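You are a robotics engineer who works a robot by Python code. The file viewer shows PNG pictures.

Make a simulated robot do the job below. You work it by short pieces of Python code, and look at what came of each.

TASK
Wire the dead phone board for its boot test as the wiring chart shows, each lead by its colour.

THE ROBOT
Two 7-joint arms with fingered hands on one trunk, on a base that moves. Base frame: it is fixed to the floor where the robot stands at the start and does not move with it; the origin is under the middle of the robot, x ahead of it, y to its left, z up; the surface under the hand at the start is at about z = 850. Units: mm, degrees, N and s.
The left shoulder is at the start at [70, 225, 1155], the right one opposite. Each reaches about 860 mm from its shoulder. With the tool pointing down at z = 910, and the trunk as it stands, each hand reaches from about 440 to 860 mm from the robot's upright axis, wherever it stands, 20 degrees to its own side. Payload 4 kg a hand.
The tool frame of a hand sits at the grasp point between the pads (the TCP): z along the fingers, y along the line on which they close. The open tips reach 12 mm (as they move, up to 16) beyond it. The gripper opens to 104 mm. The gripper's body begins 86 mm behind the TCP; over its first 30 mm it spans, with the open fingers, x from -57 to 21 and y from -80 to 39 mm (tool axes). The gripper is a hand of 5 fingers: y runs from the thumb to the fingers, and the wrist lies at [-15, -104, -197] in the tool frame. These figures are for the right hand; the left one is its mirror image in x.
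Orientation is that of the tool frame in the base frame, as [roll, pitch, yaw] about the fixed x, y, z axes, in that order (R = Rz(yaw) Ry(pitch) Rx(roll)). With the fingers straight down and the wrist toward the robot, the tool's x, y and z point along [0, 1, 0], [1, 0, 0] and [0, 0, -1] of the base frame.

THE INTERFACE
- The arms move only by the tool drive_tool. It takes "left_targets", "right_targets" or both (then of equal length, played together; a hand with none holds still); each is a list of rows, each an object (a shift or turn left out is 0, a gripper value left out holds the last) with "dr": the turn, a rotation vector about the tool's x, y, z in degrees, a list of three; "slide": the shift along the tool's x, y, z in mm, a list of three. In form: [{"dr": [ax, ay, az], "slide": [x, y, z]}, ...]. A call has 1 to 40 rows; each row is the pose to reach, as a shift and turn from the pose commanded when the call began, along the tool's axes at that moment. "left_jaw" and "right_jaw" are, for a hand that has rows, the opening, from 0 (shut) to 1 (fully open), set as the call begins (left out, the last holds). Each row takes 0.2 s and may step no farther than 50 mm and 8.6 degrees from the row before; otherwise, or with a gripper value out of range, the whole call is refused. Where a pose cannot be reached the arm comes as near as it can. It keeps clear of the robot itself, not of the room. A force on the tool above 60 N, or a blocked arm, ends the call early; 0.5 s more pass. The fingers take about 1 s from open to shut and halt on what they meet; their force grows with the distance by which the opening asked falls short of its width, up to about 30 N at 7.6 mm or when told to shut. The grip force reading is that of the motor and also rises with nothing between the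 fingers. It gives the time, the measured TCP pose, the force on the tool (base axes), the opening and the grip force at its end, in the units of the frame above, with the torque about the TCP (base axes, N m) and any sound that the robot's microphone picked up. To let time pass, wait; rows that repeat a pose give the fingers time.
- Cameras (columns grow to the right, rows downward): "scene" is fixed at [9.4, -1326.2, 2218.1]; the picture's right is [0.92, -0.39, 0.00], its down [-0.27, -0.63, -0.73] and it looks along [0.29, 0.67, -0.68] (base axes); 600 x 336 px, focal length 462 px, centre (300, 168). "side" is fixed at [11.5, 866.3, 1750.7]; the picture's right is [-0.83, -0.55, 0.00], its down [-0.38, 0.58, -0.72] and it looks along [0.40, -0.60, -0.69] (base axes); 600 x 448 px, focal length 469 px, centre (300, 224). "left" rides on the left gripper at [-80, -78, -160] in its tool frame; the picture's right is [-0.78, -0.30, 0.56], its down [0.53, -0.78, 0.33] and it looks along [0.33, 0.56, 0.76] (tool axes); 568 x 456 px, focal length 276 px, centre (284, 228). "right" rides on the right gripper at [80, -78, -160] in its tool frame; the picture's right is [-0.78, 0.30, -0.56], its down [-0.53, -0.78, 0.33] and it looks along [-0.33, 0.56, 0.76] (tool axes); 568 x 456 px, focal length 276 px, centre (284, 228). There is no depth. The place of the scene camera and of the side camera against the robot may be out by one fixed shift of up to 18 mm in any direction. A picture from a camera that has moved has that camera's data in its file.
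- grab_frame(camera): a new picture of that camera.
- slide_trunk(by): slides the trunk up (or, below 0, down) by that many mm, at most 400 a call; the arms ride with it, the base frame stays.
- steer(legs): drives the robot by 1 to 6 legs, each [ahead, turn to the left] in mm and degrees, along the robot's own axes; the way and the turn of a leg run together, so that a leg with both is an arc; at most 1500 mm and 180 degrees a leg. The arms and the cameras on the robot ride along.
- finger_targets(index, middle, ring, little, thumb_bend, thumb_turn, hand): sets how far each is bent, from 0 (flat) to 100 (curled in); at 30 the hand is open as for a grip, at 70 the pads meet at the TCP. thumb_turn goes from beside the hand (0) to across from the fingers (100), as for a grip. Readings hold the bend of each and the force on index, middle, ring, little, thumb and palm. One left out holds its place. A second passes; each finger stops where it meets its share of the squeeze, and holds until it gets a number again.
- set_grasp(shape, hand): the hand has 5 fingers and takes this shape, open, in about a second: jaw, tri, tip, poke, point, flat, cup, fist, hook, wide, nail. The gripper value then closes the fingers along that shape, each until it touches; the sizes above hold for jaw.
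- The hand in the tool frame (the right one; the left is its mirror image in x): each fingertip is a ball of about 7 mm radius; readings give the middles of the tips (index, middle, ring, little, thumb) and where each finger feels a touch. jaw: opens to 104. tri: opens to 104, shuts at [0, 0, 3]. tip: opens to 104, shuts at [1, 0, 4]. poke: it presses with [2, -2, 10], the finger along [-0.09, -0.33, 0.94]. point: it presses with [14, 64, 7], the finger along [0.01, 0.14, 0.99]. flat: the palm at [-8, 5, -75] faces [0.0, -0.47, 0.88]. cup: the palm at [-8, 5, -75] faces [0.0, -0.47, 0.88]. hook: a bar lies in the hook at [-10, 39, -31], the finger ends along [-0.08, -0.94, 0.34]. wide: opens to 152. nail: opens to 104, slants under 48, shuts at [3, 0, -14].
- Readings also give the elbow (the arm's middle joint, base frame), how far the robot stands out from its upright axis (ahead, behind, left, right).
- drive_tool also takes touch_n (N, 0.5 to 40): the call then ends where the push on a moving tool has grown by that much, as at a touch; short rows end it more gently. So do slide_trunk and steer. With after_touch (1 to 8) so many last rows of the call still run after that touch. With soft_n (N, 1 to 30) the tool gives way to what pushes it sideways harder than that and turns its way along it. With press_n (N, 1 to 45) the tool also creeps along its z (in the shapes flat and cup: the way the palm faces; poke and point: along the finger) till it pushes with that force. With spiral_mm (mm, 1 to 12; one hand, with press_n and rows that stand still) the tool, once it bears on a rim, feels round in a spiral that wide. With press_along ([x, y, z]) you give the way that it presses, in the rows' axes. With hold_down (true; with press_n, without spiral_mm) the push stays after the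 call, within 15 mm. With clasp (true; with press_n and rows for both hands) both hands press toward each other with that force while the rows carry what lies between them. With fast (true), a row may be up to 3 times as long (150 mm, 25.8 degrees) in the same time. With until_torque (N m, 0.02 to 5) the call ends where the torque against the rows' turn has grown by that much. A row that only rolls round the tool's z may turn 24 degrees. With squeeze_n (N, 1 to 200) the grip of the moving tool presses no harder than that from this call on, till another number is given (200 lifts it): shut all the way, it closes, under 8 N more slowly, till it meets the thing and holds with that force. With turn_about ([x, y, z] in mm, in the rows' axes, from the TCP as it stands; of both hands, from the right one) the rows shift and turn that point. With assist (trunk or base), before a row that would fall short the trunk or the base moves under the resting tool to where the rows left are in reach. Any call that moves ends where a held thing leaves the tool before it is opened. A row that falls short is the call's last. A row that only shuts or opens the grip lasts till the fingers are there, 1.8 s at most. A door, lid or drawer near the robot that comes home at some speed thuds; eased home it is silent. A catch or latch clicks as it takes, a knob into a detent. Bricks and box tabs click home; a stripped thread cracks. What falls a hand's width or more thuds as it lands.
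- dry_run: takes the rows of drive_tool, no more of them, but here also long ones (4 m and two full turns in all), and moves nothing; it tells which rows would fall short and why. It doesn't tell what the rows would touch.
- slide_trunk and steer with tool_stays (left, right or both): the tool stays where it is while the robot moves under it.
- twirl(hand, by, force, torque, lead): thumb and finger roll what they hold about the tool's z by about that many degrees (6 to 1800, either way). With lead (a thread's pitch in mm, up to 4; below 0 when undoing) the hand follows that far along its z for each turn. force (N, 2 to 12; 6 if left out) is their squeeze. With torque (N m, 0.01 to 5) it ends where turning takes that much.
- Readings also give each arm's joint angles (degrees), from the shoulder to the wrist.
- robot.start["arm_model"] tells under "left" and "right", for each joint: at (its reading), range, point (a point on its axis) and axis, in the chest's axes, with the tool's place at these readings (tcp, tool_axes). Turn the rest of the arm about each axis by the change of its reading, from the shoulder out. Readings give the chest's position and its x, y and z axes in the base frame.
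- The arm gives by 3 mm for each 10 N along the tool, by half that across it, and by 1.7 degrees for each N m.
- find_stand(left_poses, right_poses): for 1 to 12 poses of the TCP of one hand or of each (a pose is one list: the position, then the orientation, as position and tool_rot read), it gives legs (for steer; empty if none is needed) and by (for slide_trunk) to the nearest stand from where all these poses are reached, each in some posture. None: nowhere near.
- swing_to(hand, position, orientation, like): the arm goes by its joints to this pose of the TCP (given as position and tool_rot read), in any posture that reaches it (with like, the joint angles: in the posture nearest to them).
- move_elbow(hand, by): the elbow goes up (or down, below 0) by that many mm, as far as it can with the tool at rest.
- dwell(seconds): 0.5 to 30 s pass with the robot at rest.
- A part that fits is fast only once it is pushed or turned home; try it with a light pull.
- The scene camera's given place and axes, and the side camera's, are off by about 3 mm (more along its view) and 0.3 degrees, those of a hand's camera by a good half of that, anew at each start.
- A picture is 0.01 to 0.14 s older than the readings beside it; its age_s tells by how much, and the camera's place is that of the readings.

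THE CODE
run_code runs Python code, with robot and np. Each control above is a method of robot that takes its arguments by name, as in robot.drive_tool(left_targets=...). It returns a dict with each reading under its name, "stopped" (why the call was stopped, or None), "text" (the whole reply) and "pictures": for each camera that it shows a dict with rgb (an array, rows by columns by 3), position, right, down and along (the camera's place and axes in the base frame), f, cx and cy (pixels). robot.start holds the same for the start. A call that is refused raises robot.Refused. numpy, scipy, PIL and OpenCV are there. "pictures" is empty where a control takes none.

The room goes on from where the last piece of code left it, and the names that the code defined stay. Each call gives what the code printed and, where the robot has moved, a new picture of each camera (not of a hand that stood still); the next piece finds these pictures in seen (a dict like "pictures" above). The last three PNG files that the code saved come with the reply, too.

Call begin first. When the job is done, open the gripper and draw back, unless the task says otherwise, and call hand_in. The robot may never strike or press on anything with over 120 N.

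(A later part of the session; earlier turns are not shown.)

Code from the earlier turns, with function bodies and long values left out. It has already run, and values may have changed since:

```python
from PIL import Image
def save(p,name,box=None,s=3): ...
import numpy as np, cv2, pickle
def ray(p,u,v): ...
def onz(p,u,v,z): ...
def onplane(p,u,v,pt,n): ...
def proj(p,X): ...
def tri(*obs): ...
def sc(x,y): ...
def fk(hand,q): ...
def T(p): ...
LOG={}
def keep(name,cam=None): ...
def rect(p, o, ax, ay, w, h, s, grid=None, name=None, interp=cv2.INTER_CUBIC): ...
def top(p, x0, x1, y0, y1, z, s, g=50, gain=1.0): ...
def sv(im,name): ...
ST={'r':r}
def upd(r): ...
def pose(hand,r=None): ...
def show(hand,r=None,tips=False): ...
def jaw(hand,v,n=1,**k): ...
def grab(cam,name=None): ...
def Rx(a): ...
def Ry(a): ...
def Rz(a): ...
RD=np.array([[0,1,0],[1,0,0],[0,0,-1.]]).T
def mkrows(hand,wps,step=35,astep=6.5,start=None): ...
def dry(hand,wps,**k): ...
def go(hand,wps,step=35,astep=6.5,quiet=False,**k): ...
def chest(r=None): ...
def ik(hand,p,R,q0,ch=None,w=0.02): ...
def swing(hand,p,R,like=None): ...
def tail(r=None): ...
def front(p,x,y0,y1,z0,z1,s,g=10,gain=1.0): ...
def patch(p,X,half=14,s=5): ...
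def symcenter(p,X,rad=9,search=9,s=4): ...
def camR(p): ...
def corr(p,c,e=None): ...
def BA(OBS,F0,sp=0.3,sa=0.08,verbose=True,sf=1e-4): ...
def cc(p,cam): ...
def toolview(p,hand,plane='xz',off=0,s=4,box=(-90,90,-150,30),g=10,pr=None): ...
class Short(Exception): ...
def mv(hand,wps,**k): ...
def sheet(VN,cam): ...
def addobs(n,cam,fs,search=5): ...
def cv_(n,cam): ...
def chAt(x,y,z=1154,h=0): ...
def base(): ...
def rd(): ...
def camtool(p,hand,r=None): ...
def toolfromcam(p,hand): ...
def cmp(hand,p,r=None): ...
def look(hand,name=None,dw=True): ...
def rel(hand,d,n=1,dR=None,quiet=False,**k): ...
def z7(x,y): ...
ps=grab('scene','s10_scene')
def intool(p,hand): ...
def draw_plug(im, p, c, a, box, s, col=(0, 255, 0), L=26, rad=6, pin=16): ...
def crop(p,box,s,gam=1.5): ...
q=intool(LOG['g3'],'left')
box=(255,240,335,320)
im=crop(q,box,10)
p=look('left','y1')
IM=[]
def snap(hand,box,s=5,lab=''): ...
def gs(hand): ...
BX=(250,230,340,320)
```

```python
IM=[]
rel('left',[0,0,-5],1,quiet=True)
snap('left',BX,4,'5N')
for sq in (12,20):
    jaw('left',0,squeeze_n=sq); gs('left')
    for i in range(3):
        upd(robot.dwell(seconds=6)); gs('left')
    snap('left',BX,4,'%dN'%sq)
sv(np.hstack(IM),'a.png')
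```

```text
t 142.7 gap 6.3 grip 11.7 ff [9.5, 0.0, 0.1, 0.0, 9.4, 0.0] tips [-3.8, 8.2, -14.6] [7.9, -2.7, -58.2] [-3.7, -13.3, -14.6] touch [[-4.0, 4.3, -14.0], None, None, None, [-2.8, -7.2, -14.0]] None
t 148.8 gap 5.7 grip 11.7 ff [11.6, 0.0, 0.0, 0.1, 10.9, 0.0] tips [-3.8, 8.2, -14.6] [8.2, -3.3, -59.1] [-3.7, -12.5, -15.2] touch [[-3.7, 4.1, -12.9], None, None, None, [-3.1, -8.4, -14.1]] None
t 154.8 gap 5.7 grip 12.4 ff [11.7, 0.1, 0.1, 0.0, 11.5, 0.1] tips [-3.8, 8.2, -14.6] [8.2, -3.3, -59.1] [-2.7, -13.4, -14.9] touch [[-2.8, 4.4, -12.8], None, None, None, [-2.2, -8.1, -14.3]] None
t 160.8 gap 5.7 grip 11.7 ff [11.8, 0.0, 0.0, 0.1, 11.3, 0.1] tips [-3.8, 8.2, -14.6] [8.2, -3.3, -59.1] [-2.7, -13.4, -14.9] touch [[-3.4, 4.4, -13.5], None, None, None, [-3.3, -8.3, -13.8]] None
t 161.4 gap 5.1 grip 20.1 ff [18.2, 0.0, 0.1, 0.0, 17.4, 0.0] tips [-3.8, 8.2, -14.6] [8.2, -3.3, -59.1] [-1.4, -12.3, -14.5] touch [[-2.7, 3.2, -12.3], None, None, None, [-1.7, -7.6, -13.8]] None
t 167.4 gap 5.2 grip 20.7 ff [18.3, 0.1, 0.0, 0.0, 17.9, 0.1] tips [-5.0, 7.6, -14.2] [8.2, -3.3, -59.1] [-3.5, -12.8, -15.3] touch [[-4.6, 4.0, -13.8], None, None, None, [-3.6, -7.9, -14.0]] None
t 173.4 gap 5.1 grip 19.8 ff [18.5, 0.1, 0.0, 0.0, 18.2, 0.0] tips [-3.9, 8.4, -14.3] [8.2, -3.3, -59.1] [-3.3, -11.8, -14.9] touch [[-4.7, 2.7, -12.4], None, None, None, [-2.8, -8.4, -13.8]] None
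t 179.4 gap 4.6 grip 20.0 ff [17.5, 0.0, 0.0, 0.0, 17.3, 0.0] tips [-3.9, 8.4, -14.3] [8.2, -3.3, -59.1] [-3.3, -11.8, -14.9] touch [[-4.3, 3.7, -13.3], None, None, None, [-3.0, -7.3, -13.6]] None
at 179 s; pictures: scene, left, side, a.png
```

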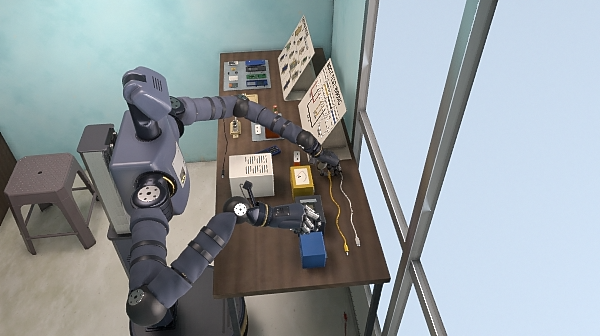

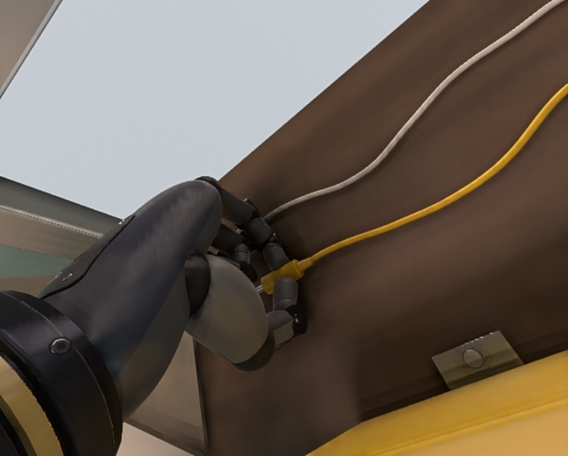

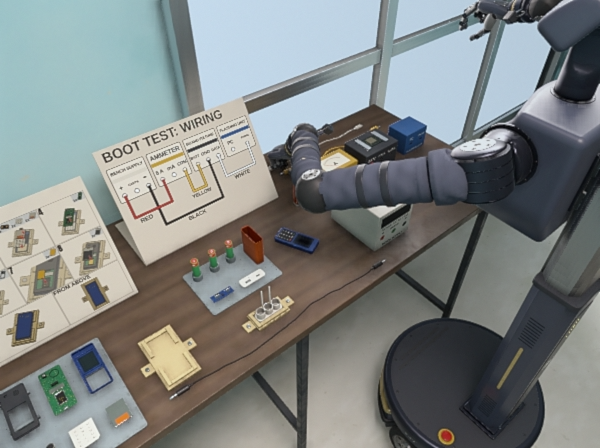

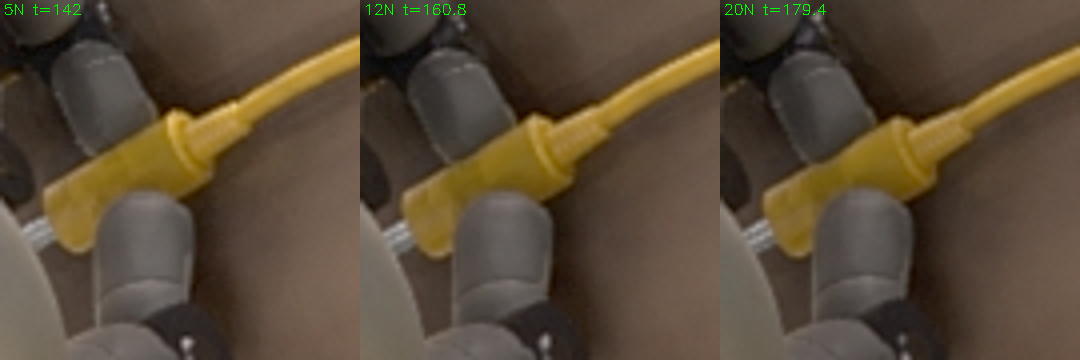

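```python
IM=[]
jaw('left',0,squeeze_n=12); gs('left'); snap('left',BX,4,'0')
for i in range(3):
    r=rel('left',[0,-8,32],4,quiet=True); gs('left')
    if r['stopped']: break
    upd(robot.dwell(seconds=3)); snap('left',BX,4,'+%d'%(32*i+32))
upd(robot.dwell(seconds=15)); gs('left'); snap('left',BX,4,'wait')
sv(np.hstack(IM),'a.png')
```

```text
t 180.0 gap 4.7 grip 13.1 ff [13.4, 0.0, 0.0, 0.0, 13.2, 0.0] tips [-5.5, 7.8, -12.9] [8.2, -3.3, -59.1] [-2.7, -11.9, -15.4] touch [[-5.6, 4.1, -12.5], None, None, None, [-2.8, -7.0, -13.6]] None
t 181.4 gap 4.6 grip 12.5 ff [12.7, 0.0, 0.0, 0.0, 12.2, 0.0] tips [-3.7, 7.9, -13.8] [8.2, -3.3, -59.1] [-2.9, -12.5, -15.5] touch [[-3.3, 4.4, -12.9], None, None, None, [-2.9, -8.4, -14.3]] None
t 185.6 gap 5.1 grip 11.8 ff [12.4, 0.1, 0.1, 0.1, 12.1, 0.0] tips [-3.3, 8.7, -13.9] [8.2, -3.3, -59.1] [-2.9, -12.5, -15.5] touch [[-4.1, 4.3, -13.5], None, None, None, [-2.5, -7.3, -14.3]] None
t 189.9 gap 5.0 grip 11.7 ff [11.2, 0.0, 0.0, 0.1, 10.9, 0.0] tips [-5.2, 7.5, -14.3] [8.2, -3.3, -59.1] [-2.9, -12.5, -15.5] touch [[-3.7, 3.3, -12.8], None, None, None, [-2.9, -7.6, -13.8]] None
t 207.9 gap 4.7 grip 12.5 ff [12.7, 0.0, 0.1, 0.1, 12.6, 0.2] tips [-9.5, 6.3, -13.5] [8.2, -3.3, -59.1] [-4.3, -11.8, -14.5] touch [[-7.8, 3.1, -13.2], None, None, None, [-5.1, -7.8, -14.0]] None
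at 208 s; pictures: scene, left, side, a.png
```

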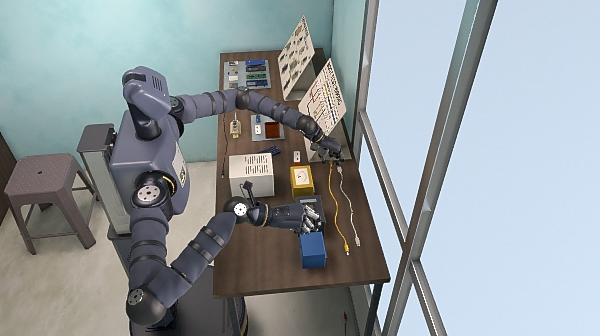

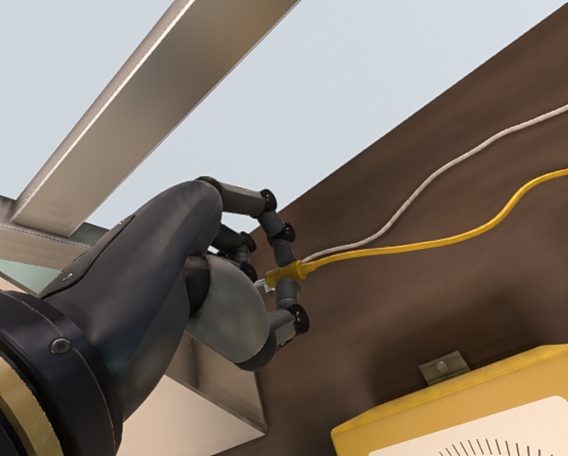

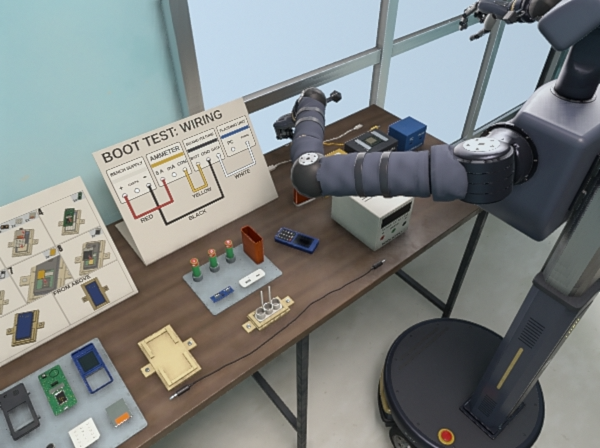

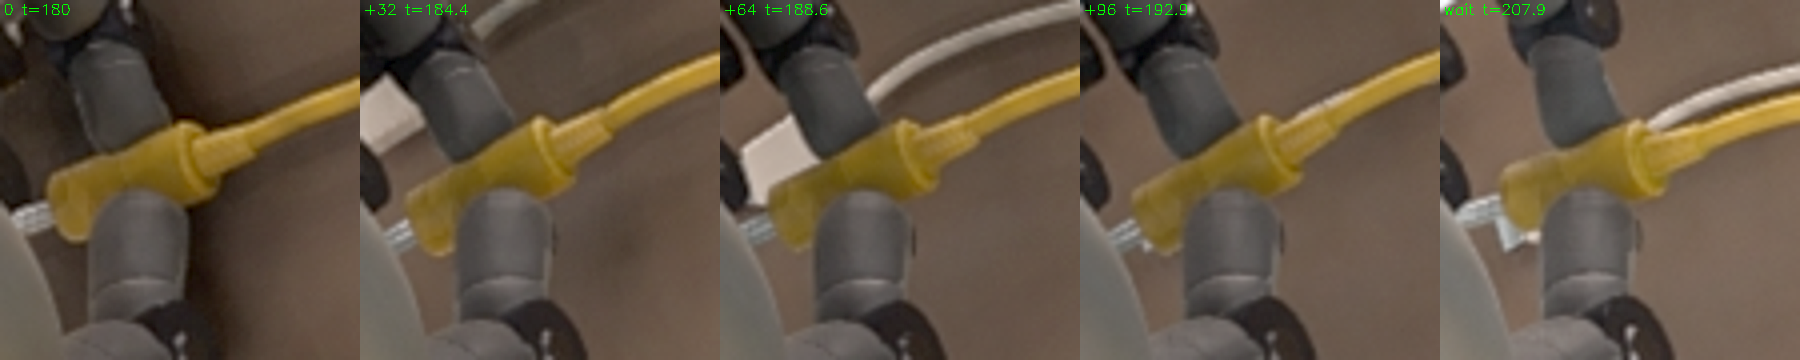

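```python
jaw('left',0,squeeze_n=6)
rel('left',[0,24,-96],8,quiet=True); gs('left')
def plugang(p,col='y',box=(262,250,318,300)):
    a=p['rgb'][box[1]:box[3],box[0]:box[2]].astype(float)
    m=(a[...,0]>1.8*a[...,2])&(a[...,1]>1.5*a[...,2])&(a[...,0]>45) if col=='y' else (a[...,0]>1.9*a[...,1])&(a[...,0]>40)
    jj,ii=np.nonzero(m); w,v=np.linalg.eigh(np.cov(ii,jj)); d=v[:,1]*np.sign(v[0,1])
    return round(ii.mean()+box[0],1),round(jj.mean()+box[1],1),round(np.degrees(np.arctan2(-d[1],d[0])),1)
for sq in (6,12):
    jaw('left',0,squeeze_n=sq); out=[]
    for i in range(12):
        rd(); out.append((ST['r']['left_fingertips'][0][0],float(plugang(grab('left'))[2])))
    print(sq,out); gs('left')
```

```text
t 210.8 gap 4.5 grip 6.1 ff [5.9, 0.0, 0.1, 0.0, 6.1, 0.1] tips [-3.4, 8.5, -13.3] [8.2, -3.3, -59.1] [-3.5, -12.5, -15.2] touch [[-4.3, 4.1, -11.4], None, None, None, [-4.1, -7.9, -13.8]] None
6 [(-3.9, 29.9), (-3.9, 30.0), (-3.9, 30.0), (-3.9, 29.8), (-3.9, 29.9), (-3.9, 30.0), (-3.9, 29.8), (-3.9, 30.0), (-3.9, 30.0), (-3.9, 29.9), (-3.9, 29.9), (-3.9, 27.2)]
t 217.6 gap 5.2 grip 5.6 ff [6.7, 0.0, 0.0, 0.0, 6.7, 0.0] tips [-3.9, 8.8, -13.2] [8.2, -3.3, -59.1] [-2.2, -13.2, -14.0] touch [[-3.3, 3.3, -11.0], None, None, None, [-2.1, -8.3, -12.9]] None
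12 [(-9.3, 18.0), (-4.3, 31.7), (-4.3, 31.3), (-4.3, 31.8), (-4.3, 31.6), (-4.3, 31.0), (-4.3, 31.0), (-4.3, 31.2), (-4.3, 31.1), (-4.3, 31.1), (-4.4, 27.5), (-4.4, 27.4)]
t 225.7 gap 4.6 grip 12.1 ff [11.5, 0.0, 0.0, 0.0, 11.3, 0.1] tips [-4.4, 7.3, -12.4] [8.2, -3.3, -59.1] [-3.2, -12.7, -15.3] touch [[-2.1, 4.3, -10.7], None, None, None, [-2.6, -7.7, -12.9]] None
at 226 s; pictures: scene, left, side
```

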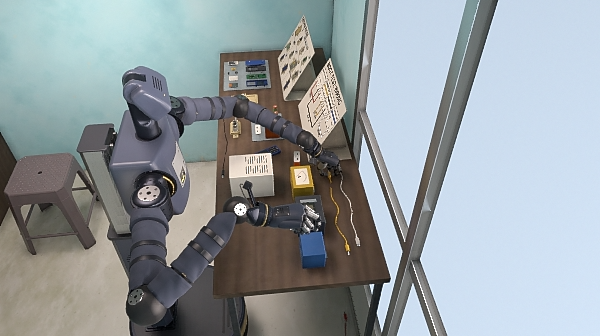

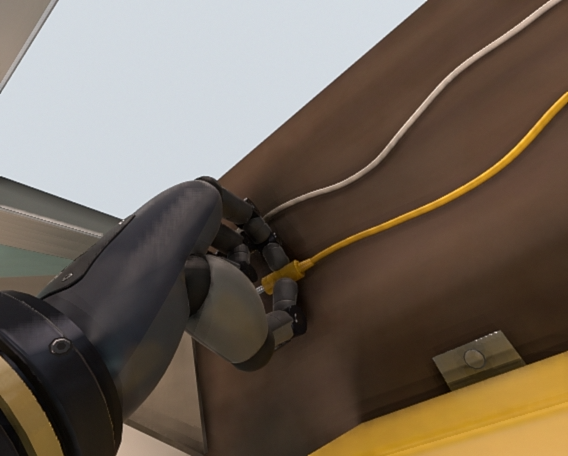

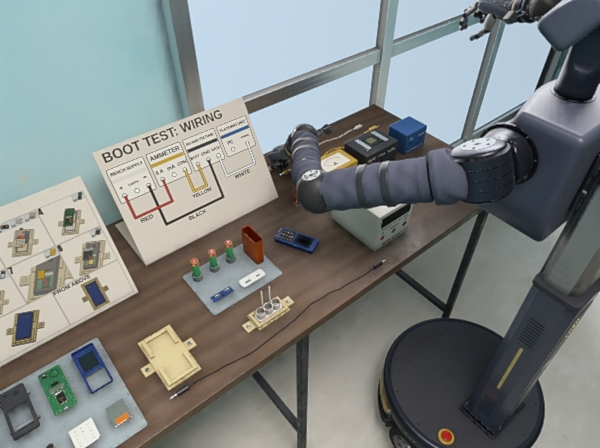

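```python
r=rel('left',[0,0,-9],8,touch_n=1.5); gs('left')
jaw('left',0.22); rel('left',[0,0,45],3)
upd(robot.set_grasp(shape='tri',hand='left')); jaw('left',0.25)
p=look('left','y2'); show('left',tips=True); print(p['tool'][0])
sv(top(p,650,720,90,170,858.5,8,5,1.4),'a.png')
```

```text
left t 227.1 pos [684.77 131.17 845.1 ] x [0.002, 1.0, -0.003] z [-0.002, -0.003, -1.0] F [0.2  0.38 0.4 ] gap 4.7 grip 12.3 stop stopped in row 5 (left hand): the force on the tool changed by as much as was asked; the commanded pose now lies on the row's line, as far along as the tool got
   q [63.9, 36.6, -78.8, 75.0, 43.6, -52.7, 49.4] elbow [ 328.08  320.35 1104.2 ]
t 227.1 gap 4.7 grip 12.3 ff [12.4, 0.0, 0.0, 0.0, 11.7, 0.0] tips [-4.4, 7.3, -12.4] [8.2, -3.3, -59.1] [-1.9, -12.4, -15.1] touch [[-2.2, 4.7, -11.3], None, None, None, [-2.2, -8.0, -12.6]] stopped in row 5 (left hand): the force on the tool changed by as much as was asked; the commanded pose now lies on the row's line, as far along as the tool got
left t 229.7 pos [681.8  129.61 889.8 ] x [0.002, 1.0, -0.002] z [-0.002, -0.002, -1.0] F [-0.58 -0.49 -0.4 ] gap 23.0 grip 0.0 stop None
   q [67.0, 38.5, -76.9, 79.7, 45.9, -58.1, 48.6] elbow [ 329.01  329.13 1121.8 ]
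left t 233.2 pos [682.43 129.29 888.5 ] x [0.002, 1.0, -0.002] z [-0.002, -0.002, -1.0] F [-0.01 -0.32  0.  ] gap 27.0 grip 0.0 stop None
   q [67.0, 38.3, -76.9, 79.5, 46.0, -58.1, 48.5] elbow [ 327.44  326.76 1118.8 ]
   tips [[-9.3, 19.9, 4.2], [9.0, 20.7, 4.4], [24.8, -7.3, -55.0], [36.1, -7.4, -60.3], [-0.1, -20.8, 3.2]] bend [60.0, 60.0, 95.0, 96.0, 59.0, 100.0] ff [0.0, 0.0, 0.1, 0.0, 0.0, 0.0]
[682.78 128.99 888.62]
at 233 s; pictures: scene, left, side, a.png
```

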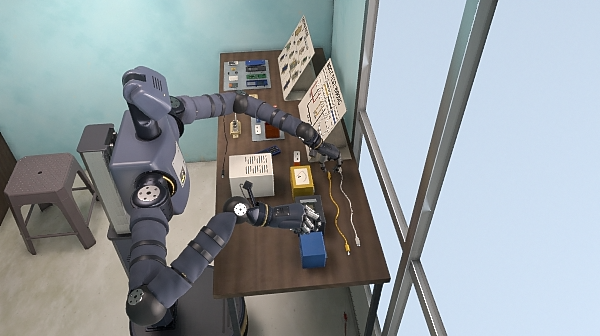

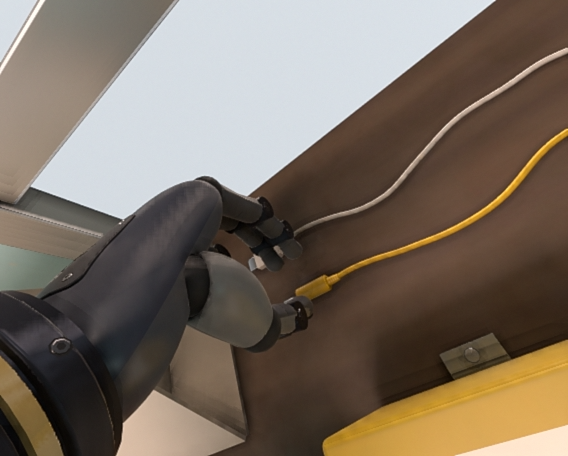

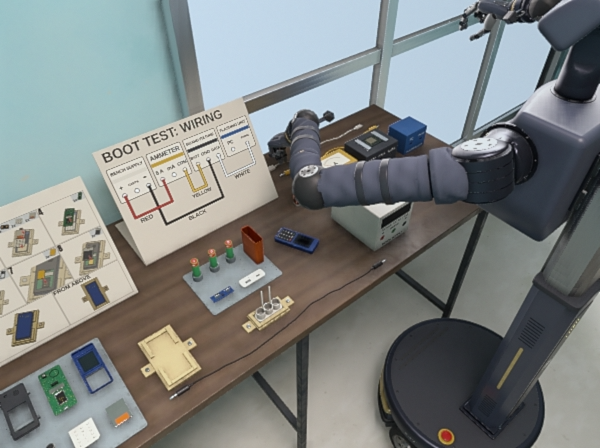

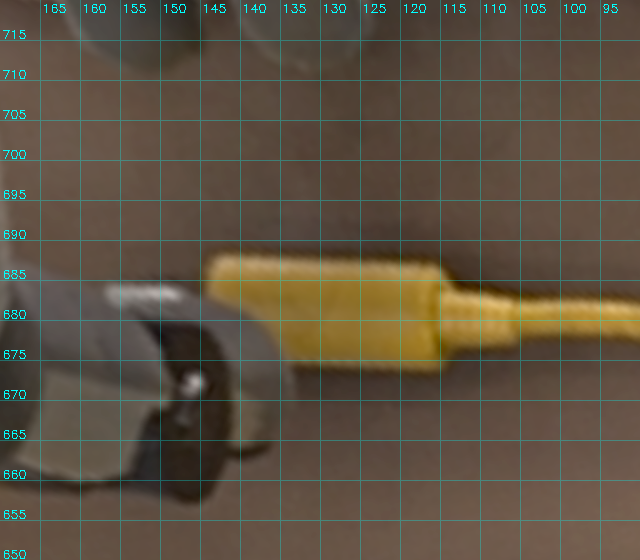

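```python
IM=[]
rel('left',[-1.7,-0.3,-17],2,dR=[0,0,-2],quiet=True)
r=rel('left',[0,0,-14],10,touch_n=2.0); gs('left')
r=jaw('left',0,n=8,squeeze_n=6,press_n=3); show('left'); gs('left'); snap('left',BX,4,'closed')
rel('left',[0,0,6],2,quiet=True); gs('left'); snap('left',BX,4,'lift')
for sq in (6,12):
    jaw('left',0,squeeze_n=sq); out=[]
    for i in range(16):
        upd(robot.dwell(seconds=1)); out.append(tuple(float(v) for v in plugang(grab('left'))))
        if i%5==0: gs('left')
    print(sq,out); snap('left',BX,4,'%d'%sq)
sv(np.hstack(IM),'a.png')
```

```text
left t 236.4 pos [681.94 130.18 863.3 ] x [0.033, 0.999, -0.002] z [-0.002, -0.002, -1.0] F [-0.1  -0.03  0.6 ] gap 27.3 grip 0.0 stop stopped in row 10 (left hand): the force on the tool changed by as much as was asked; the commanded pose now lies on the row's line, as far along as the tool got
   q [64.5, 37.7, -77.3, 77.2, 45.2, -54.3, 46.6] elbow [ 326.64  326.3  1107.8 ]
t 236.4 gap 27.3 grip 0.0 ff [0.0, 0.4, 0.0, 0.1, 0.0, 0.0] tips [-9.3, 19.9, 4.2] [9.1, 18.8, 3.8] [-0.1, -20.8, 3.2] touch [None, [12.9, 18.2, 11.3], None, None, None] stopped in row 10 (left hand): the force on the tool changed by as much as was asked; the commanded pose now lies on the row's line, as far along as the tool got
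left t 238.9 pos [682.19 130.05 863.8 ] x [0.033, 0.999, -0.002] z [-0.002, -0.002, -1.0] F [-0.09 -1.39  3.1 ] gap 6.4 grip 6.0 stop None
   q [64.5, 37.7, -77.2, 77.2, 45.2, -54.3, 46.5] elbow [ 326.64  326.3  1107.8 ]
t 238.9 gap 6.4 grip 6.0 ff [2.0, 6.1, 0.1, 0.0, 6.6, 0.0] tips [-9.5, 8.6, 3.5] [8.5, 7.3, 3.3] [-0.4, -14.8, 2.7] touch [[-9.2, 2.6, 5.5], [8.8, 3.0, 7.0], None, None, [-0.3, -9.1, 5.0]] None
t 239.7 gap 6.2 grip 6.1 ff [2.2, 3.7, 0.0, 0.0, 5.8, 0.1] tips [-9.5, 8.6, 3.5] [7.8, 7.8, 4.6] [-0.4, -14.8, 2.7] touch [[-9.3, 3.0, 5.0], [7.6, 1.9, 5.6], None, None, [-0.4, -8.9, 4.9]] None
t 240.9 gap 6.2 grip 6.2 ff [2.2, 3.8, 0.1, 0.1, 5.8, 0.0] tips [-9.5, 8.6, 3.5] [7.8, 7.8, 4.6] [-0.4, -14.8, 2.7] touch [[-8.7, 2.4, 5.6], [8.0, 1.3, 6.1], None, None, [1.0, -9.5, 4.6]] None
t 246.0 gap 5.1 grip 6.1 ff [2.0, 4.0, 0.0, 0.0, 6.1, 0.0] tips [-9.5, 8.6, 3.5] [8.2, 8.0, 3.9] [-0.4, -14.8, 2.7] touch [[-8.5, 2.3, 5.0], [9.6, 2.8, 5.7], None, None, [1.1, -9.2, 5.3]] None
t 251.0 gap 5.1 grip 5.9 ff [2.1, 4.1, 0.0, 0.0, 6.0, 0.1] tips [-9.5, 8.6, 3.5] [8.2, 8.0, 3.9] [-0.4, -14.8, 2.7] touch [[-9.0, 2.9, 4.7], [9.2, 1.6, 5.9], None, None, [0.7, -9.0, 5.0]] None
t 256.0 gap 5.1 grip 6.4 ff [2.1, 3.9, 0.1, 0.0, 6.1, 0.0] tips [-9.5, 8.6, 3.5] [8.2, 8.0, 3.9] [-0.4, -14.8, 2.7] touch [[-8.6, 3.4, 4.5], [9.0, 2.7, 6.1], None, None, [1.1, -8.6, 5.6]] None
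6 [(300.1, 278.4, 27.4), (300.3, 278.7, 27.3), (300.4, 278.6, 27.3), (300.3, 278.9, 27.1), (300.3, 278.9, 27.0), (300.4, 278.9, 27.1), (300.4, 278.9, 27.1), (300.4, 278.9, 27.1), (300.3, 278.9, 27.0), (300.3, 278.9, 26.8), (300.3, 278.9, 26.9), (300.3, 279.0, 27.1), (300.4, 278.9, 26.9), (300.3, 278.9, 27.0), (300.2, 279.0, 26.9), (300.2, 278.9, 27.0)]
t 257.7 gap 3.4 grip 12.0 ff [4.7, 6.6, 0.0, 0.0, 11.2, 0.1] tips [-7.3, 8.0, 3.7] [7.8, 6.5, 3.6] [-0.8, -12.4, 2.6] touch [[-8.7, 4.1, 5.1], [7.0, 2.5, 4.4], None, None, [0.2, -7.4, 4.7]] None
t 262.7 gap 4.0 grip 12.1 ff [4.1, 7.5, 0.0, 0.0, 11.5, 0.1] tips [-9.1, 7.8, 3.5] [7.3, 7.3, 4.1] [-0.8, -12.4, 2.6] touch [[-9.8, 3.0, 5.1], [6.4, 2.0, 5.8], None, None, [-0.1, -7.4, 4.6]] None
t 267.7 gap 5.2 grip 11.9 ff [4.5, 7.3, 0.0, 0.0, 11.4, 0.0] tips [-9.1, 7.8, 3.5] [7.3, 7.3, 4.1] [-1.3, -13.0, 2.9] touch [[-9.7, 3.7, 5.5], [7.6, 1.8, 4.8], None, None, [-1.3, -8.2, 5.8]] None
t 272.7 gap 5.2 grip 11.9 ff [4.5, 7.3, 0.0, 0.0, 11.3, 0.1] tips [-9.1, 7.8, 3.5] [7.3, 7.3, 4.1] [-1.3, -13.0, 2.9] touch [[-9.7, 3.9, 5.0], [7.0, 1.9, 5.6], None, None, [-1.1, -8.3, 5.1]] None
12 [(301.2, 277.7, 24.7), (301.4, 277.7, 24.8), (301.3, 277.7, 24.7), (301.4, 277.7, 24.9), (301.1, 277.7, 25.9), (301.5, 277.9, 24.4), (301.5, 278.1, 25.1), (301.1, 278.2, 24.4), (301.2, 278.2, 24.7), (301.4, 277.7, 25.0), (301.4, 277.7, 25.2), (301.3, 277.6, 25.2), (301.3, 277.6, 25.1), (301.4, 277.7, 25.8), (301.4, 277.6, 25.4), (301.4, 277.7, 25.3)]
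at 273 s; pictures: scene, left, side, a.png
```

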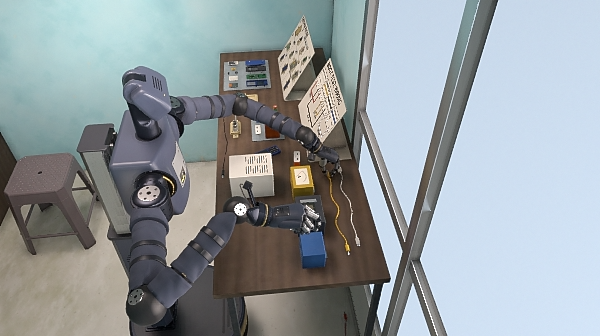

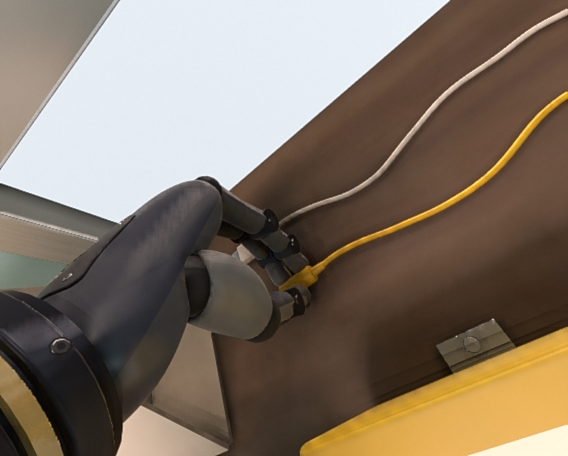

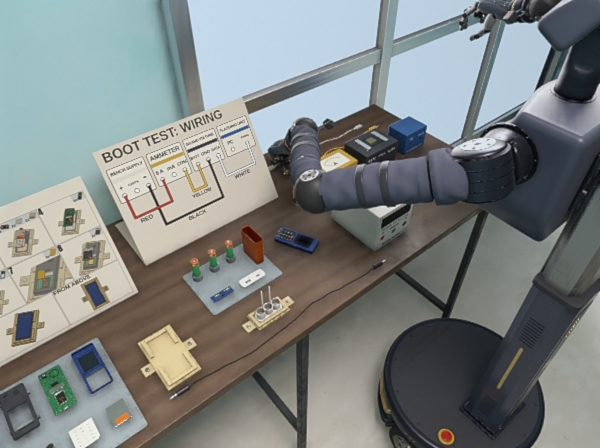

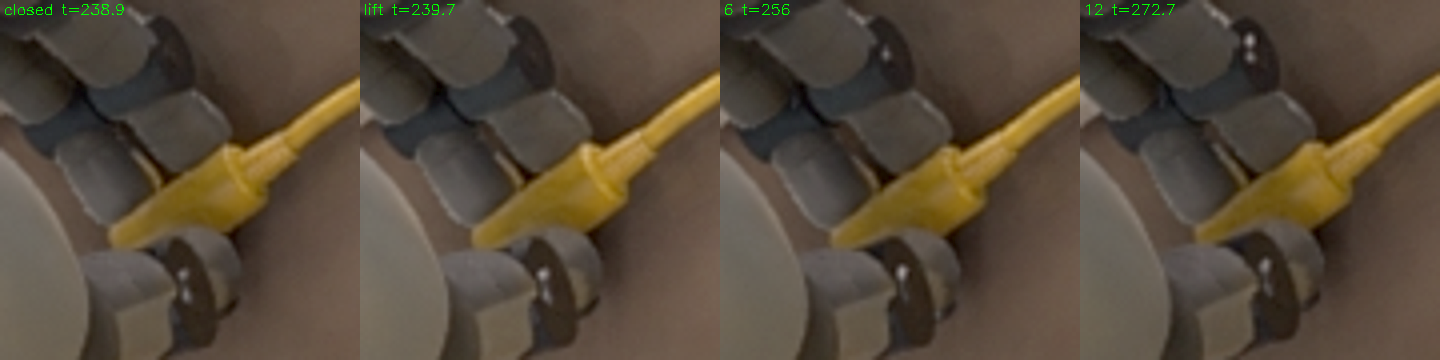

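```python
IM=[]
jaw('left',0,squeeze_n=7); snap('left',BX,4,'0'); gs('left')
for p_,R_ in [([682,115,930],RD),([682,95,990],RD),([682,95,990],Ry(-25)@RD),([682,95,990],RD)]:
    r=mv('left',[(p_,R_)],step=15,astep=4,quiet=True); gs('left')
    if r['stopped']: break
    upd(robot.dwell(seconds=4)); p=snap('left',BX,4); print(plugang(p))
sv(np.hstack(IM),'a.png')
```

```text
t 273.3 gap 4.0 grip 7.4 ff [3.2, 5.0, 0.1, 0.1, 8.0, 0.0] tips [-10.2, 8.9, 3.8] [8.1, 7.0, 4.3] [-0.6, -13.0, 3.2] touch [[-9.6, 3.1, 4.3], [8.4, 1.3, 5.0], None, None, [0.2, -8.1, 4.6]] None
t 274.7 gap 4.0 grip 6.6 ff [2.8, 4.0, 0.0, 0.0, 6.5, 0.0] tips [-9.4, 9.4, 3.4] [8.7, 7.2, 3.7] [-0.6, -13.0, 3.2] touch [[-9.8, 4.3, 4.7], [7.6, 1.7, 5.9], None, None, [-1.0, -9.2, 4.5]] None
(np.float64(301.3), np.float64(278.3), np.float64(26.9))
t 280.2 gap 6.0 grip 6.5 ff [2.6, 4.3, 0.1, 0.0, 6.7, 0.0] tips [-8.6, 7.9, 3.5] [9.0, 6.7, 4.2] [0.4, -14.0, 2.8] touch [[-9.1, 2.6, 5.3], [7.9, 2.1, 4.7], None, None, [-0.5, -9.2, 4.5]] None
(np.float64(302.0), np.float64(278.2), np.float64(26.8))
t 286.0 gap 6.0 grip 6.8 ff [2.4, 4.2, 0.1, 0.0, 6.5, 0.0] tips [-8.6, 7.9, 3.5] [9.0, 6.7, 4.2] [0.4, -14.0, 2.8] touch [[-9.1, 2.7, 5.3], [8.1, 1.3, 5.1], None, None, [-0.7, -9.6, 5.5]] None
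(np.float64(301.1), np.float64(278.9), np.float64(27.6))
t 291.7 gap 5.6 grip 7.4 ff [2.5, 4.3, 0.1, 0.1, 6.4, 0.1] tips [-9.4, 8.7, 3.1] [9.0, 6.7, 4.2] [0.4, -14.0, 2.8] touch [[-9.5, 3.4, 5.0], [9.1, 1.9, 4.3], None, None, [0.8, -9.5, 5.3]] None
(np.float64(302.0), np.float64(278.3), np.float64(26.3))
at 296 s; pictures: scene, left, side, a.png
```

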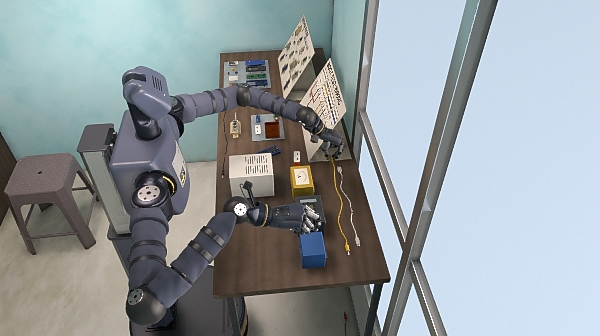

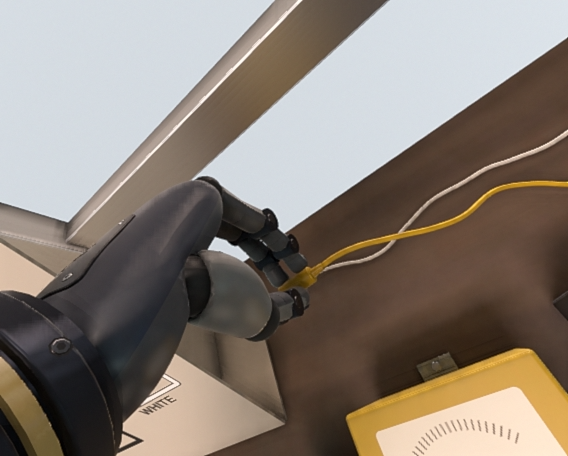

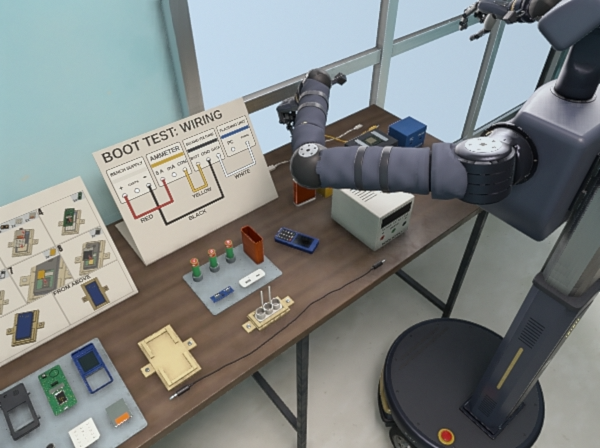

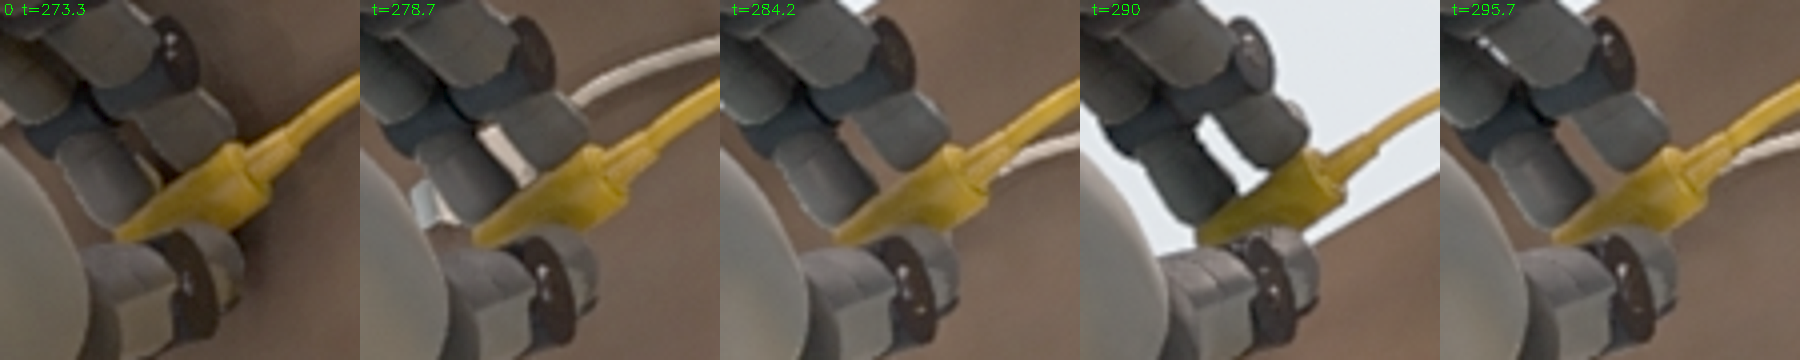

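```python
IM=[]
mv('left',[([682,120,895],RD)],step=15,quiet=True); gs('left'); snap('left',BX,4,'before')
r=upd(robot.finger_targets(ring=0,little=0,hand='left')); show('left',tips=True); gs('left'); p=snap('left',BX,4,'flat'); print(plugang(p)); tail()
upd(robot.dwell(seconds=5)); gs('left'); p=snap('left',BX,4,'wait'); print(plugang(p))
rel('left',[0,-5,20],2,quiet=True); gs('left');show('left',tips=True); p=snap('left',BX,4,'moved'); print(plugang(p))
sv(np.hstack(IM),'a.png')
```

```text
t 297.5 gap 5.4 grip 6.5 ff [2.6, 3.8, 0.0, 0.1, 6.5, 0.1] tips [-9.4, 8.7, 3.1] [9.0, 6.7, 4.2] [0.4, -14.0, 2.8] touch [[-9.0, 2.7, 5.0], [8.9, 2.2, 5.1], None, None, [0.3, -8.2, 5.1]] None
left t 298.8 pos [681.48 119.88 894.8 ] x [0.002, 1.0, -0.005] z [0.002, -0.005, -1.0] F [0.54 0.27 0.3 ] gap 8.2 grip 7.3 stop None
   q [67.3, 37.7, -76.7, 80.5, 45.3, -59.2, 49.6] elbow [ 337.55  325.92 1119.2 ]
   tips [[-8.2, 7.6, 3.9], [7.8, 7.2, 4.3], [26.5, -3.9, -58.2], [37.2, -6.3, -64.2], [-1.1, -12.9, 2.7]] bend [69.0, 70.0, 97.0, 98.0, 66.0, 100.0] ff [3.0, 4.1, 0.0, 0.0, 6.6, 0.1]
t 298.8 gap 8.2 grip 7.3 ff [3.0, 4.1, 0.0, 0.0, 6.6, 0.1] tips [-8.2, 7.6, 3.9] [7.8, 7.2, 4.3] [-1.1, -12.9, 2.7] touch [[-9.7, 2.5, 7.1], [7.9, 1.7, 6.0], None, None, [0.2, -8.6, 5.1]] None
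(np.float64(301.9), np.float64(279.0), np.float64(22.7))

t 304.7 gap 8.1 grip 6.7 ff [2.9, 4.0, 0.1, 0.0, 6.3, 0.0] tips [-8.2, 7.6, 3.9] [7.4, 6.5, 5.4] [-1.1, -12.9, 2.7] touch [[-8.8, 3.6, 5.2], [6.8, 3.0, 5.7], None, None, [0.6, -7.7, 6.1]] None
(np.float64(301.8), np.float64(279.0), np.float64(22.8))
t 305.5 gap 8.1 grip 5.9 ff [2.8, 3.9, 0.0, 0.0, 6.3, 0.1] tips [-8.2, 7.6, 3.9] [7.4, 6.5, 5.4] [-1.1, -12.9, 2.7] touch [[-8.6, 2.6, 6.3], [8.2, 2.6, 5.9], None, None, [0.1, -8.8, 5.4]] None
left t 305.5 pos [682.76 115.77 914.9 ] x [0.002, 1.0, -0.005] z [0.003, -0.005, -1.0] F [-0.47  0.17 -0.5 ] gap 8.1 grip 5.9 stop None
   q [68.8, 37.8, -75.8, 81.9, 46.3, -61.7, 49.4] elbow [ 330.93  323.97 1127.7 ]
   tips [[-8.2, 7.6, 3.9], [7.4, 6.5, 5.4], [27.4, -4.1, -56.5], [35.8, -5.2, -62.6], [-1.1, -12.9, 2.7]] bend [69.0, 69.0, 95.0, 96.0, 66.0, 100.0] ff [2.8, 3.9, 0.0, 0.0, 6.3, 0.1]
(np.float64(301.9), np.float64(278.9), np.float64(23.5))
at 305 s; pictures: scene, left, side, a.png
```

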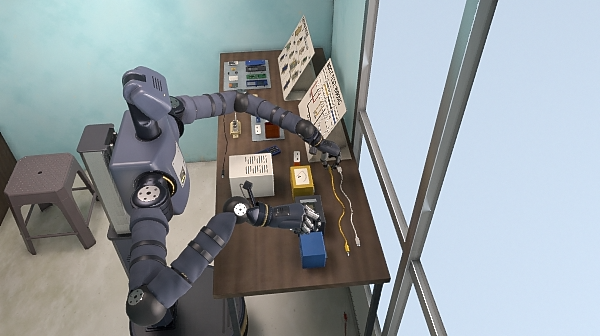

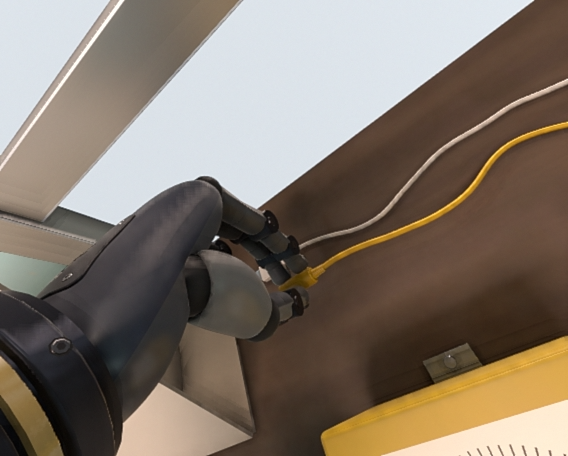

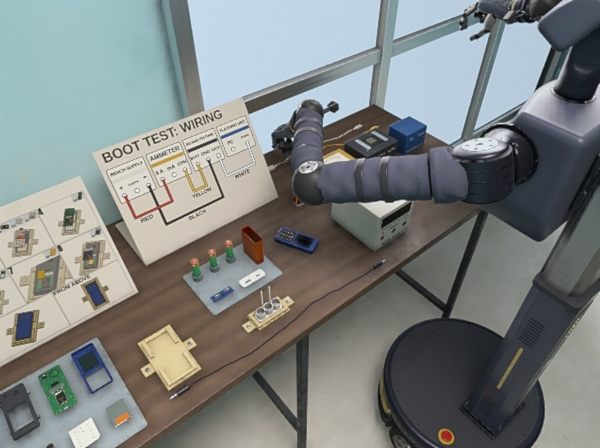

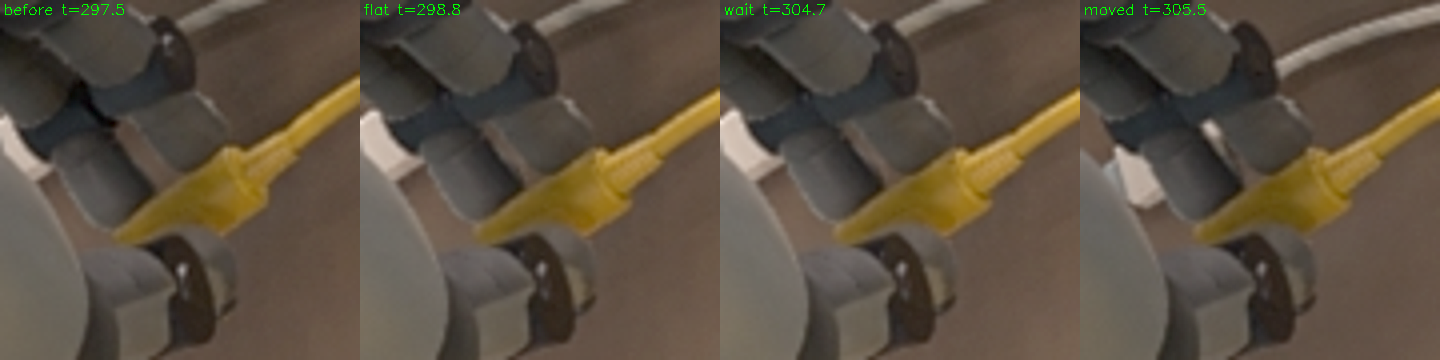

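```python
r=upd(robot.finger_targets(ring=0,little=0,hand='right')); show('right',tips=True)
upd(robot.dwell(seconds=1)); show('right',tips=True)
print(ST['r']['left_bend'])
r=upd(robot.finger_targets(ring=0,little=0,hand='left')); show('left',tips=True); gs('left')
upd(robot.dwell(seconds=1)); show('left',tips=True); gs('left')
```

```text
right t 307.5 pos [ 520.29 -429.93 1199.7 ] x [-0.005, 1.0, 0.0] z [0.502, 0.003, -0.865] F [0.07 0.44 0.7 ] gap 26.6 grip 0.1 stop None
   q [89.3, 88.2, -67.1, 131.1, 55.6, -59.0, 52.2] elbow [ 106.77 -640.74 1226.5 ]
   tips [[8.9, 20.0, 4.3], [-10.1, 20.1, 3.8], [-27.2, 39.5, -10.7], [-42.9, 32.1, -24.7], [0.5, -21.5, 2.9]] bend [60.0, 60.0, 48.0, 56.0, 59.0, 100.0] ff [0.1, 0.0, 0.1, 0.1, 0.0, 0.0]
right t 308.5 pos [ 520.66 -430.13 1199.4 ] x [-0.005, 1.0, 0.0] z [0.502, 0.003, -0.865] F [ 0.45  0.24 -1.  ] gap 26.6 grip 0.0 stop None
   q [89.2, 88.2, -67.2, 131.0, 55.6, -58.9, 52.1] elbow [ 106.77 -640.74 1226.5 ]
   tips [[8.9, 20.0, 4.3], [-10.1, 20.1, 3.8], [-29.8, 70.1, -12.3], [-47.7, 55.6, -26.9], [0.5, -21.5, 2.9]] bend [60.0, 60.0, 24.0, 32.0, 59.0, 100.0] ff [0.1, 0.0, 0.0, 0.0, 0.0, 0.0]
[69.0, 69.0, 95.0, 96.0, 66.0, 100.0]
left t 309.8 pos [682.96 116.15 914.9 ] x [0.002, 1.0, -0.005] z [0.002, -0.005, -1.0] F [-0.35  0.1  -0.6 ] gap 8.1 grip 6.5 stop None
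   q [68.8, 37.8, -75.8, 81.8, 46.4, -61.7, 49.3] elbow [ 330.93  323.97 1127.7 ]
   tips [[-8.2, 7.6, 3.9], [7.4, 6.5, 5.4], [26.9, -2.9, -48.6], [37.2, -7.0, -54.7], [-1.1, -12.9, 2.7]] bend [69.0, 69.0, 91.0, 91.0, 66.0, 100.0] ff [2.8, 4.0, 0.1, 0.0, 6.3, 0.0]
t 309.8 gap 8.1 grip 6.5 ff [2.8, 4.0, 0.1, 0.0, 6.3, 0.0] tips [-8.2, 7.6, 3.9] [7.4, 6.5, 5.4] [-1.1, -12.9, 2.7] touch [[-8.8, 2.1, 7.1], [7.9, 3.4, 5.5], None, None, [0.1, -8.5, 5.5]] None
left t 310.8 pos [682.96 116.15 914.9 ] x [0.002, 1.0, -0.005] z [0.002, -0.005, -1.0] F [ 0.09 -0.29  0.3 ] gap 8.1 grip 6.6 stop None
   q [68.8, 37.8, -75.8, 81.8, 46.4, -61.7, 49.3] elbow [ 330.93  323.97 1127.7 ]
   tips [[-8.2, 7.6, 3.9], [7.4, 6.5, 5.4], [27.2, -2.5, -46.9], [37.3, -6.1, -52.0], [-1.1, -12.9, 2.7]] bend [69.0, 69.0, 89.0, 89.0, 66.0, 100.0] ff [2.8, 4.0, 0.1, 0.0, 6.3, 0.0]
t 310.8 gap 8.1 grip 6.6 ff [2.8, 4.0, 0.1, 0.0, 6.3, 0.0] tips [-8.2, 7.6, 3.9] [7.4, 6.5, 5.4] [-1.1, -12.9, 2.7] touch [[-8.9, 3.0, 6.2], [8.4, 3.1, 6.3], None, None, [-0.5, -7.9, 5.0]] None
at 311 s; pictures: scene, side
```

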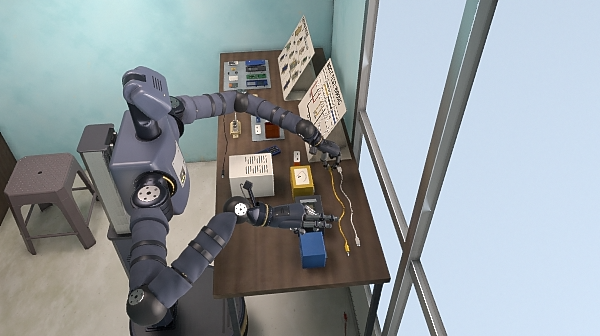

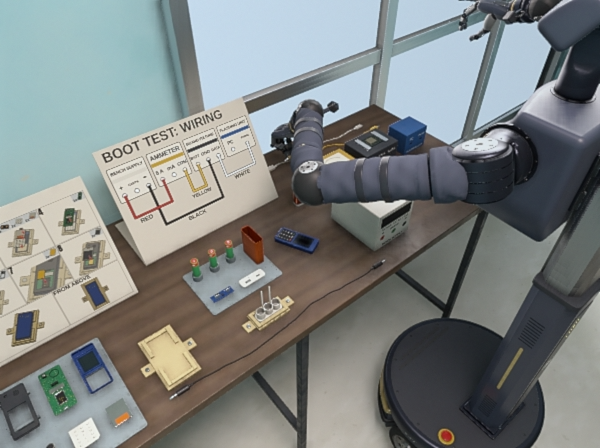

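```python
for i in range(6):
    upd(robot.dwell(seconds=2)); r=ST['r']; print(r['t'],r['left_bend'],r['left_fingertips'][2:4],r['left_finger forces'],'| R',r['right_bend'],r['right_fingertips'][2:4])
print(plugang(grab('left')))
```

```text
312.8 [69.0, 69.0, 89.0, 89.0, 66.0, 100.0] [[27.2, -2.5, -46.9], [37.3, -6.1, -52.0]] [2.7, 4.1, 0.0, 0.0, 6.3, 0.1] | R [60.0, 60.0, 1.0, 0.0, 51.0, 100.0] [[-32.2, 97.8, -23.8], [-53.7, 75.8, -35.6]]
314.8 [69.0, 69.0, 89.0, 89.0, 66.0, 100.0] [[27.2, -2.5, -46.9], [37.3, -6.1, -52.0]] [2.9, 4.0, 0.1, 0.1, 6.3, 0.0] | R [60.0, 60.0, 1.0, 0.0, 51.0, 100.0] [[-32.2, 97.8, -23.8], [-53.7, 75.8, -35.6]]
316.8 [69.0, 69.0, 89.0, 89.0, 66.0, 100.0] [[27.2, -2.5, -46.9], [37.3, -6.1, -52.0]] [2.8, 3.9, 0.1, 0.1, 6.3, 0.0] | R [60.0, 60.0, 1.0, 0.0, 51.0, 100.0] [[-32.2, 97.8, -23.8], [-53.7, 75.8, -35.6]]
318.8 [69.0, 69.0, 89.0, 89.0, 66.0, 100.0] [[27.2, -2.5, -46.9], [37.3, -6.1, -52.0]] [2.9, 4.0, 0.0, 0.0, 6.4, 0.0] | R [60.0, 60.0, 1.0, 0.0, 51.0, 100.0] [[-32.2, 97.8, -23.8], [-53.7, 75.8, -35.6]]
320.8 [69.0, 69.0, 89.0, 89.0, 66.0, 100.0] [[27.2, -2.5, -46.9], [37.3, -6.1, -52.0]] [2.8, 4.0, 0.0, 0.1, 6.3, 0.0] | R [60.0, 60.0, 1.0, 0.0, 51.0, 100.0] [[-32.2, 97.8, -23.8], [-53.7, 75.8, -35.6]]
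322.8 [69.0, 69.0, 89.0, 89.0, 66.0, 100.0] [[27.2, -2.5, -46.9], [37.3, -6.1, -52.0]] [2.8, 3.9, 0.1, 0.0, 6.4, 0.0] | R [60.0, 60.0, 1.0, 0.0, 51.0, 100.0] [[-32.2, 97.8, -23.8], [-53.7, 75.8, -35.6]]
(np.float64(301.9), np.float64(278.8), np.float64(23.6))
at 323 s; pictures: scene, side
```

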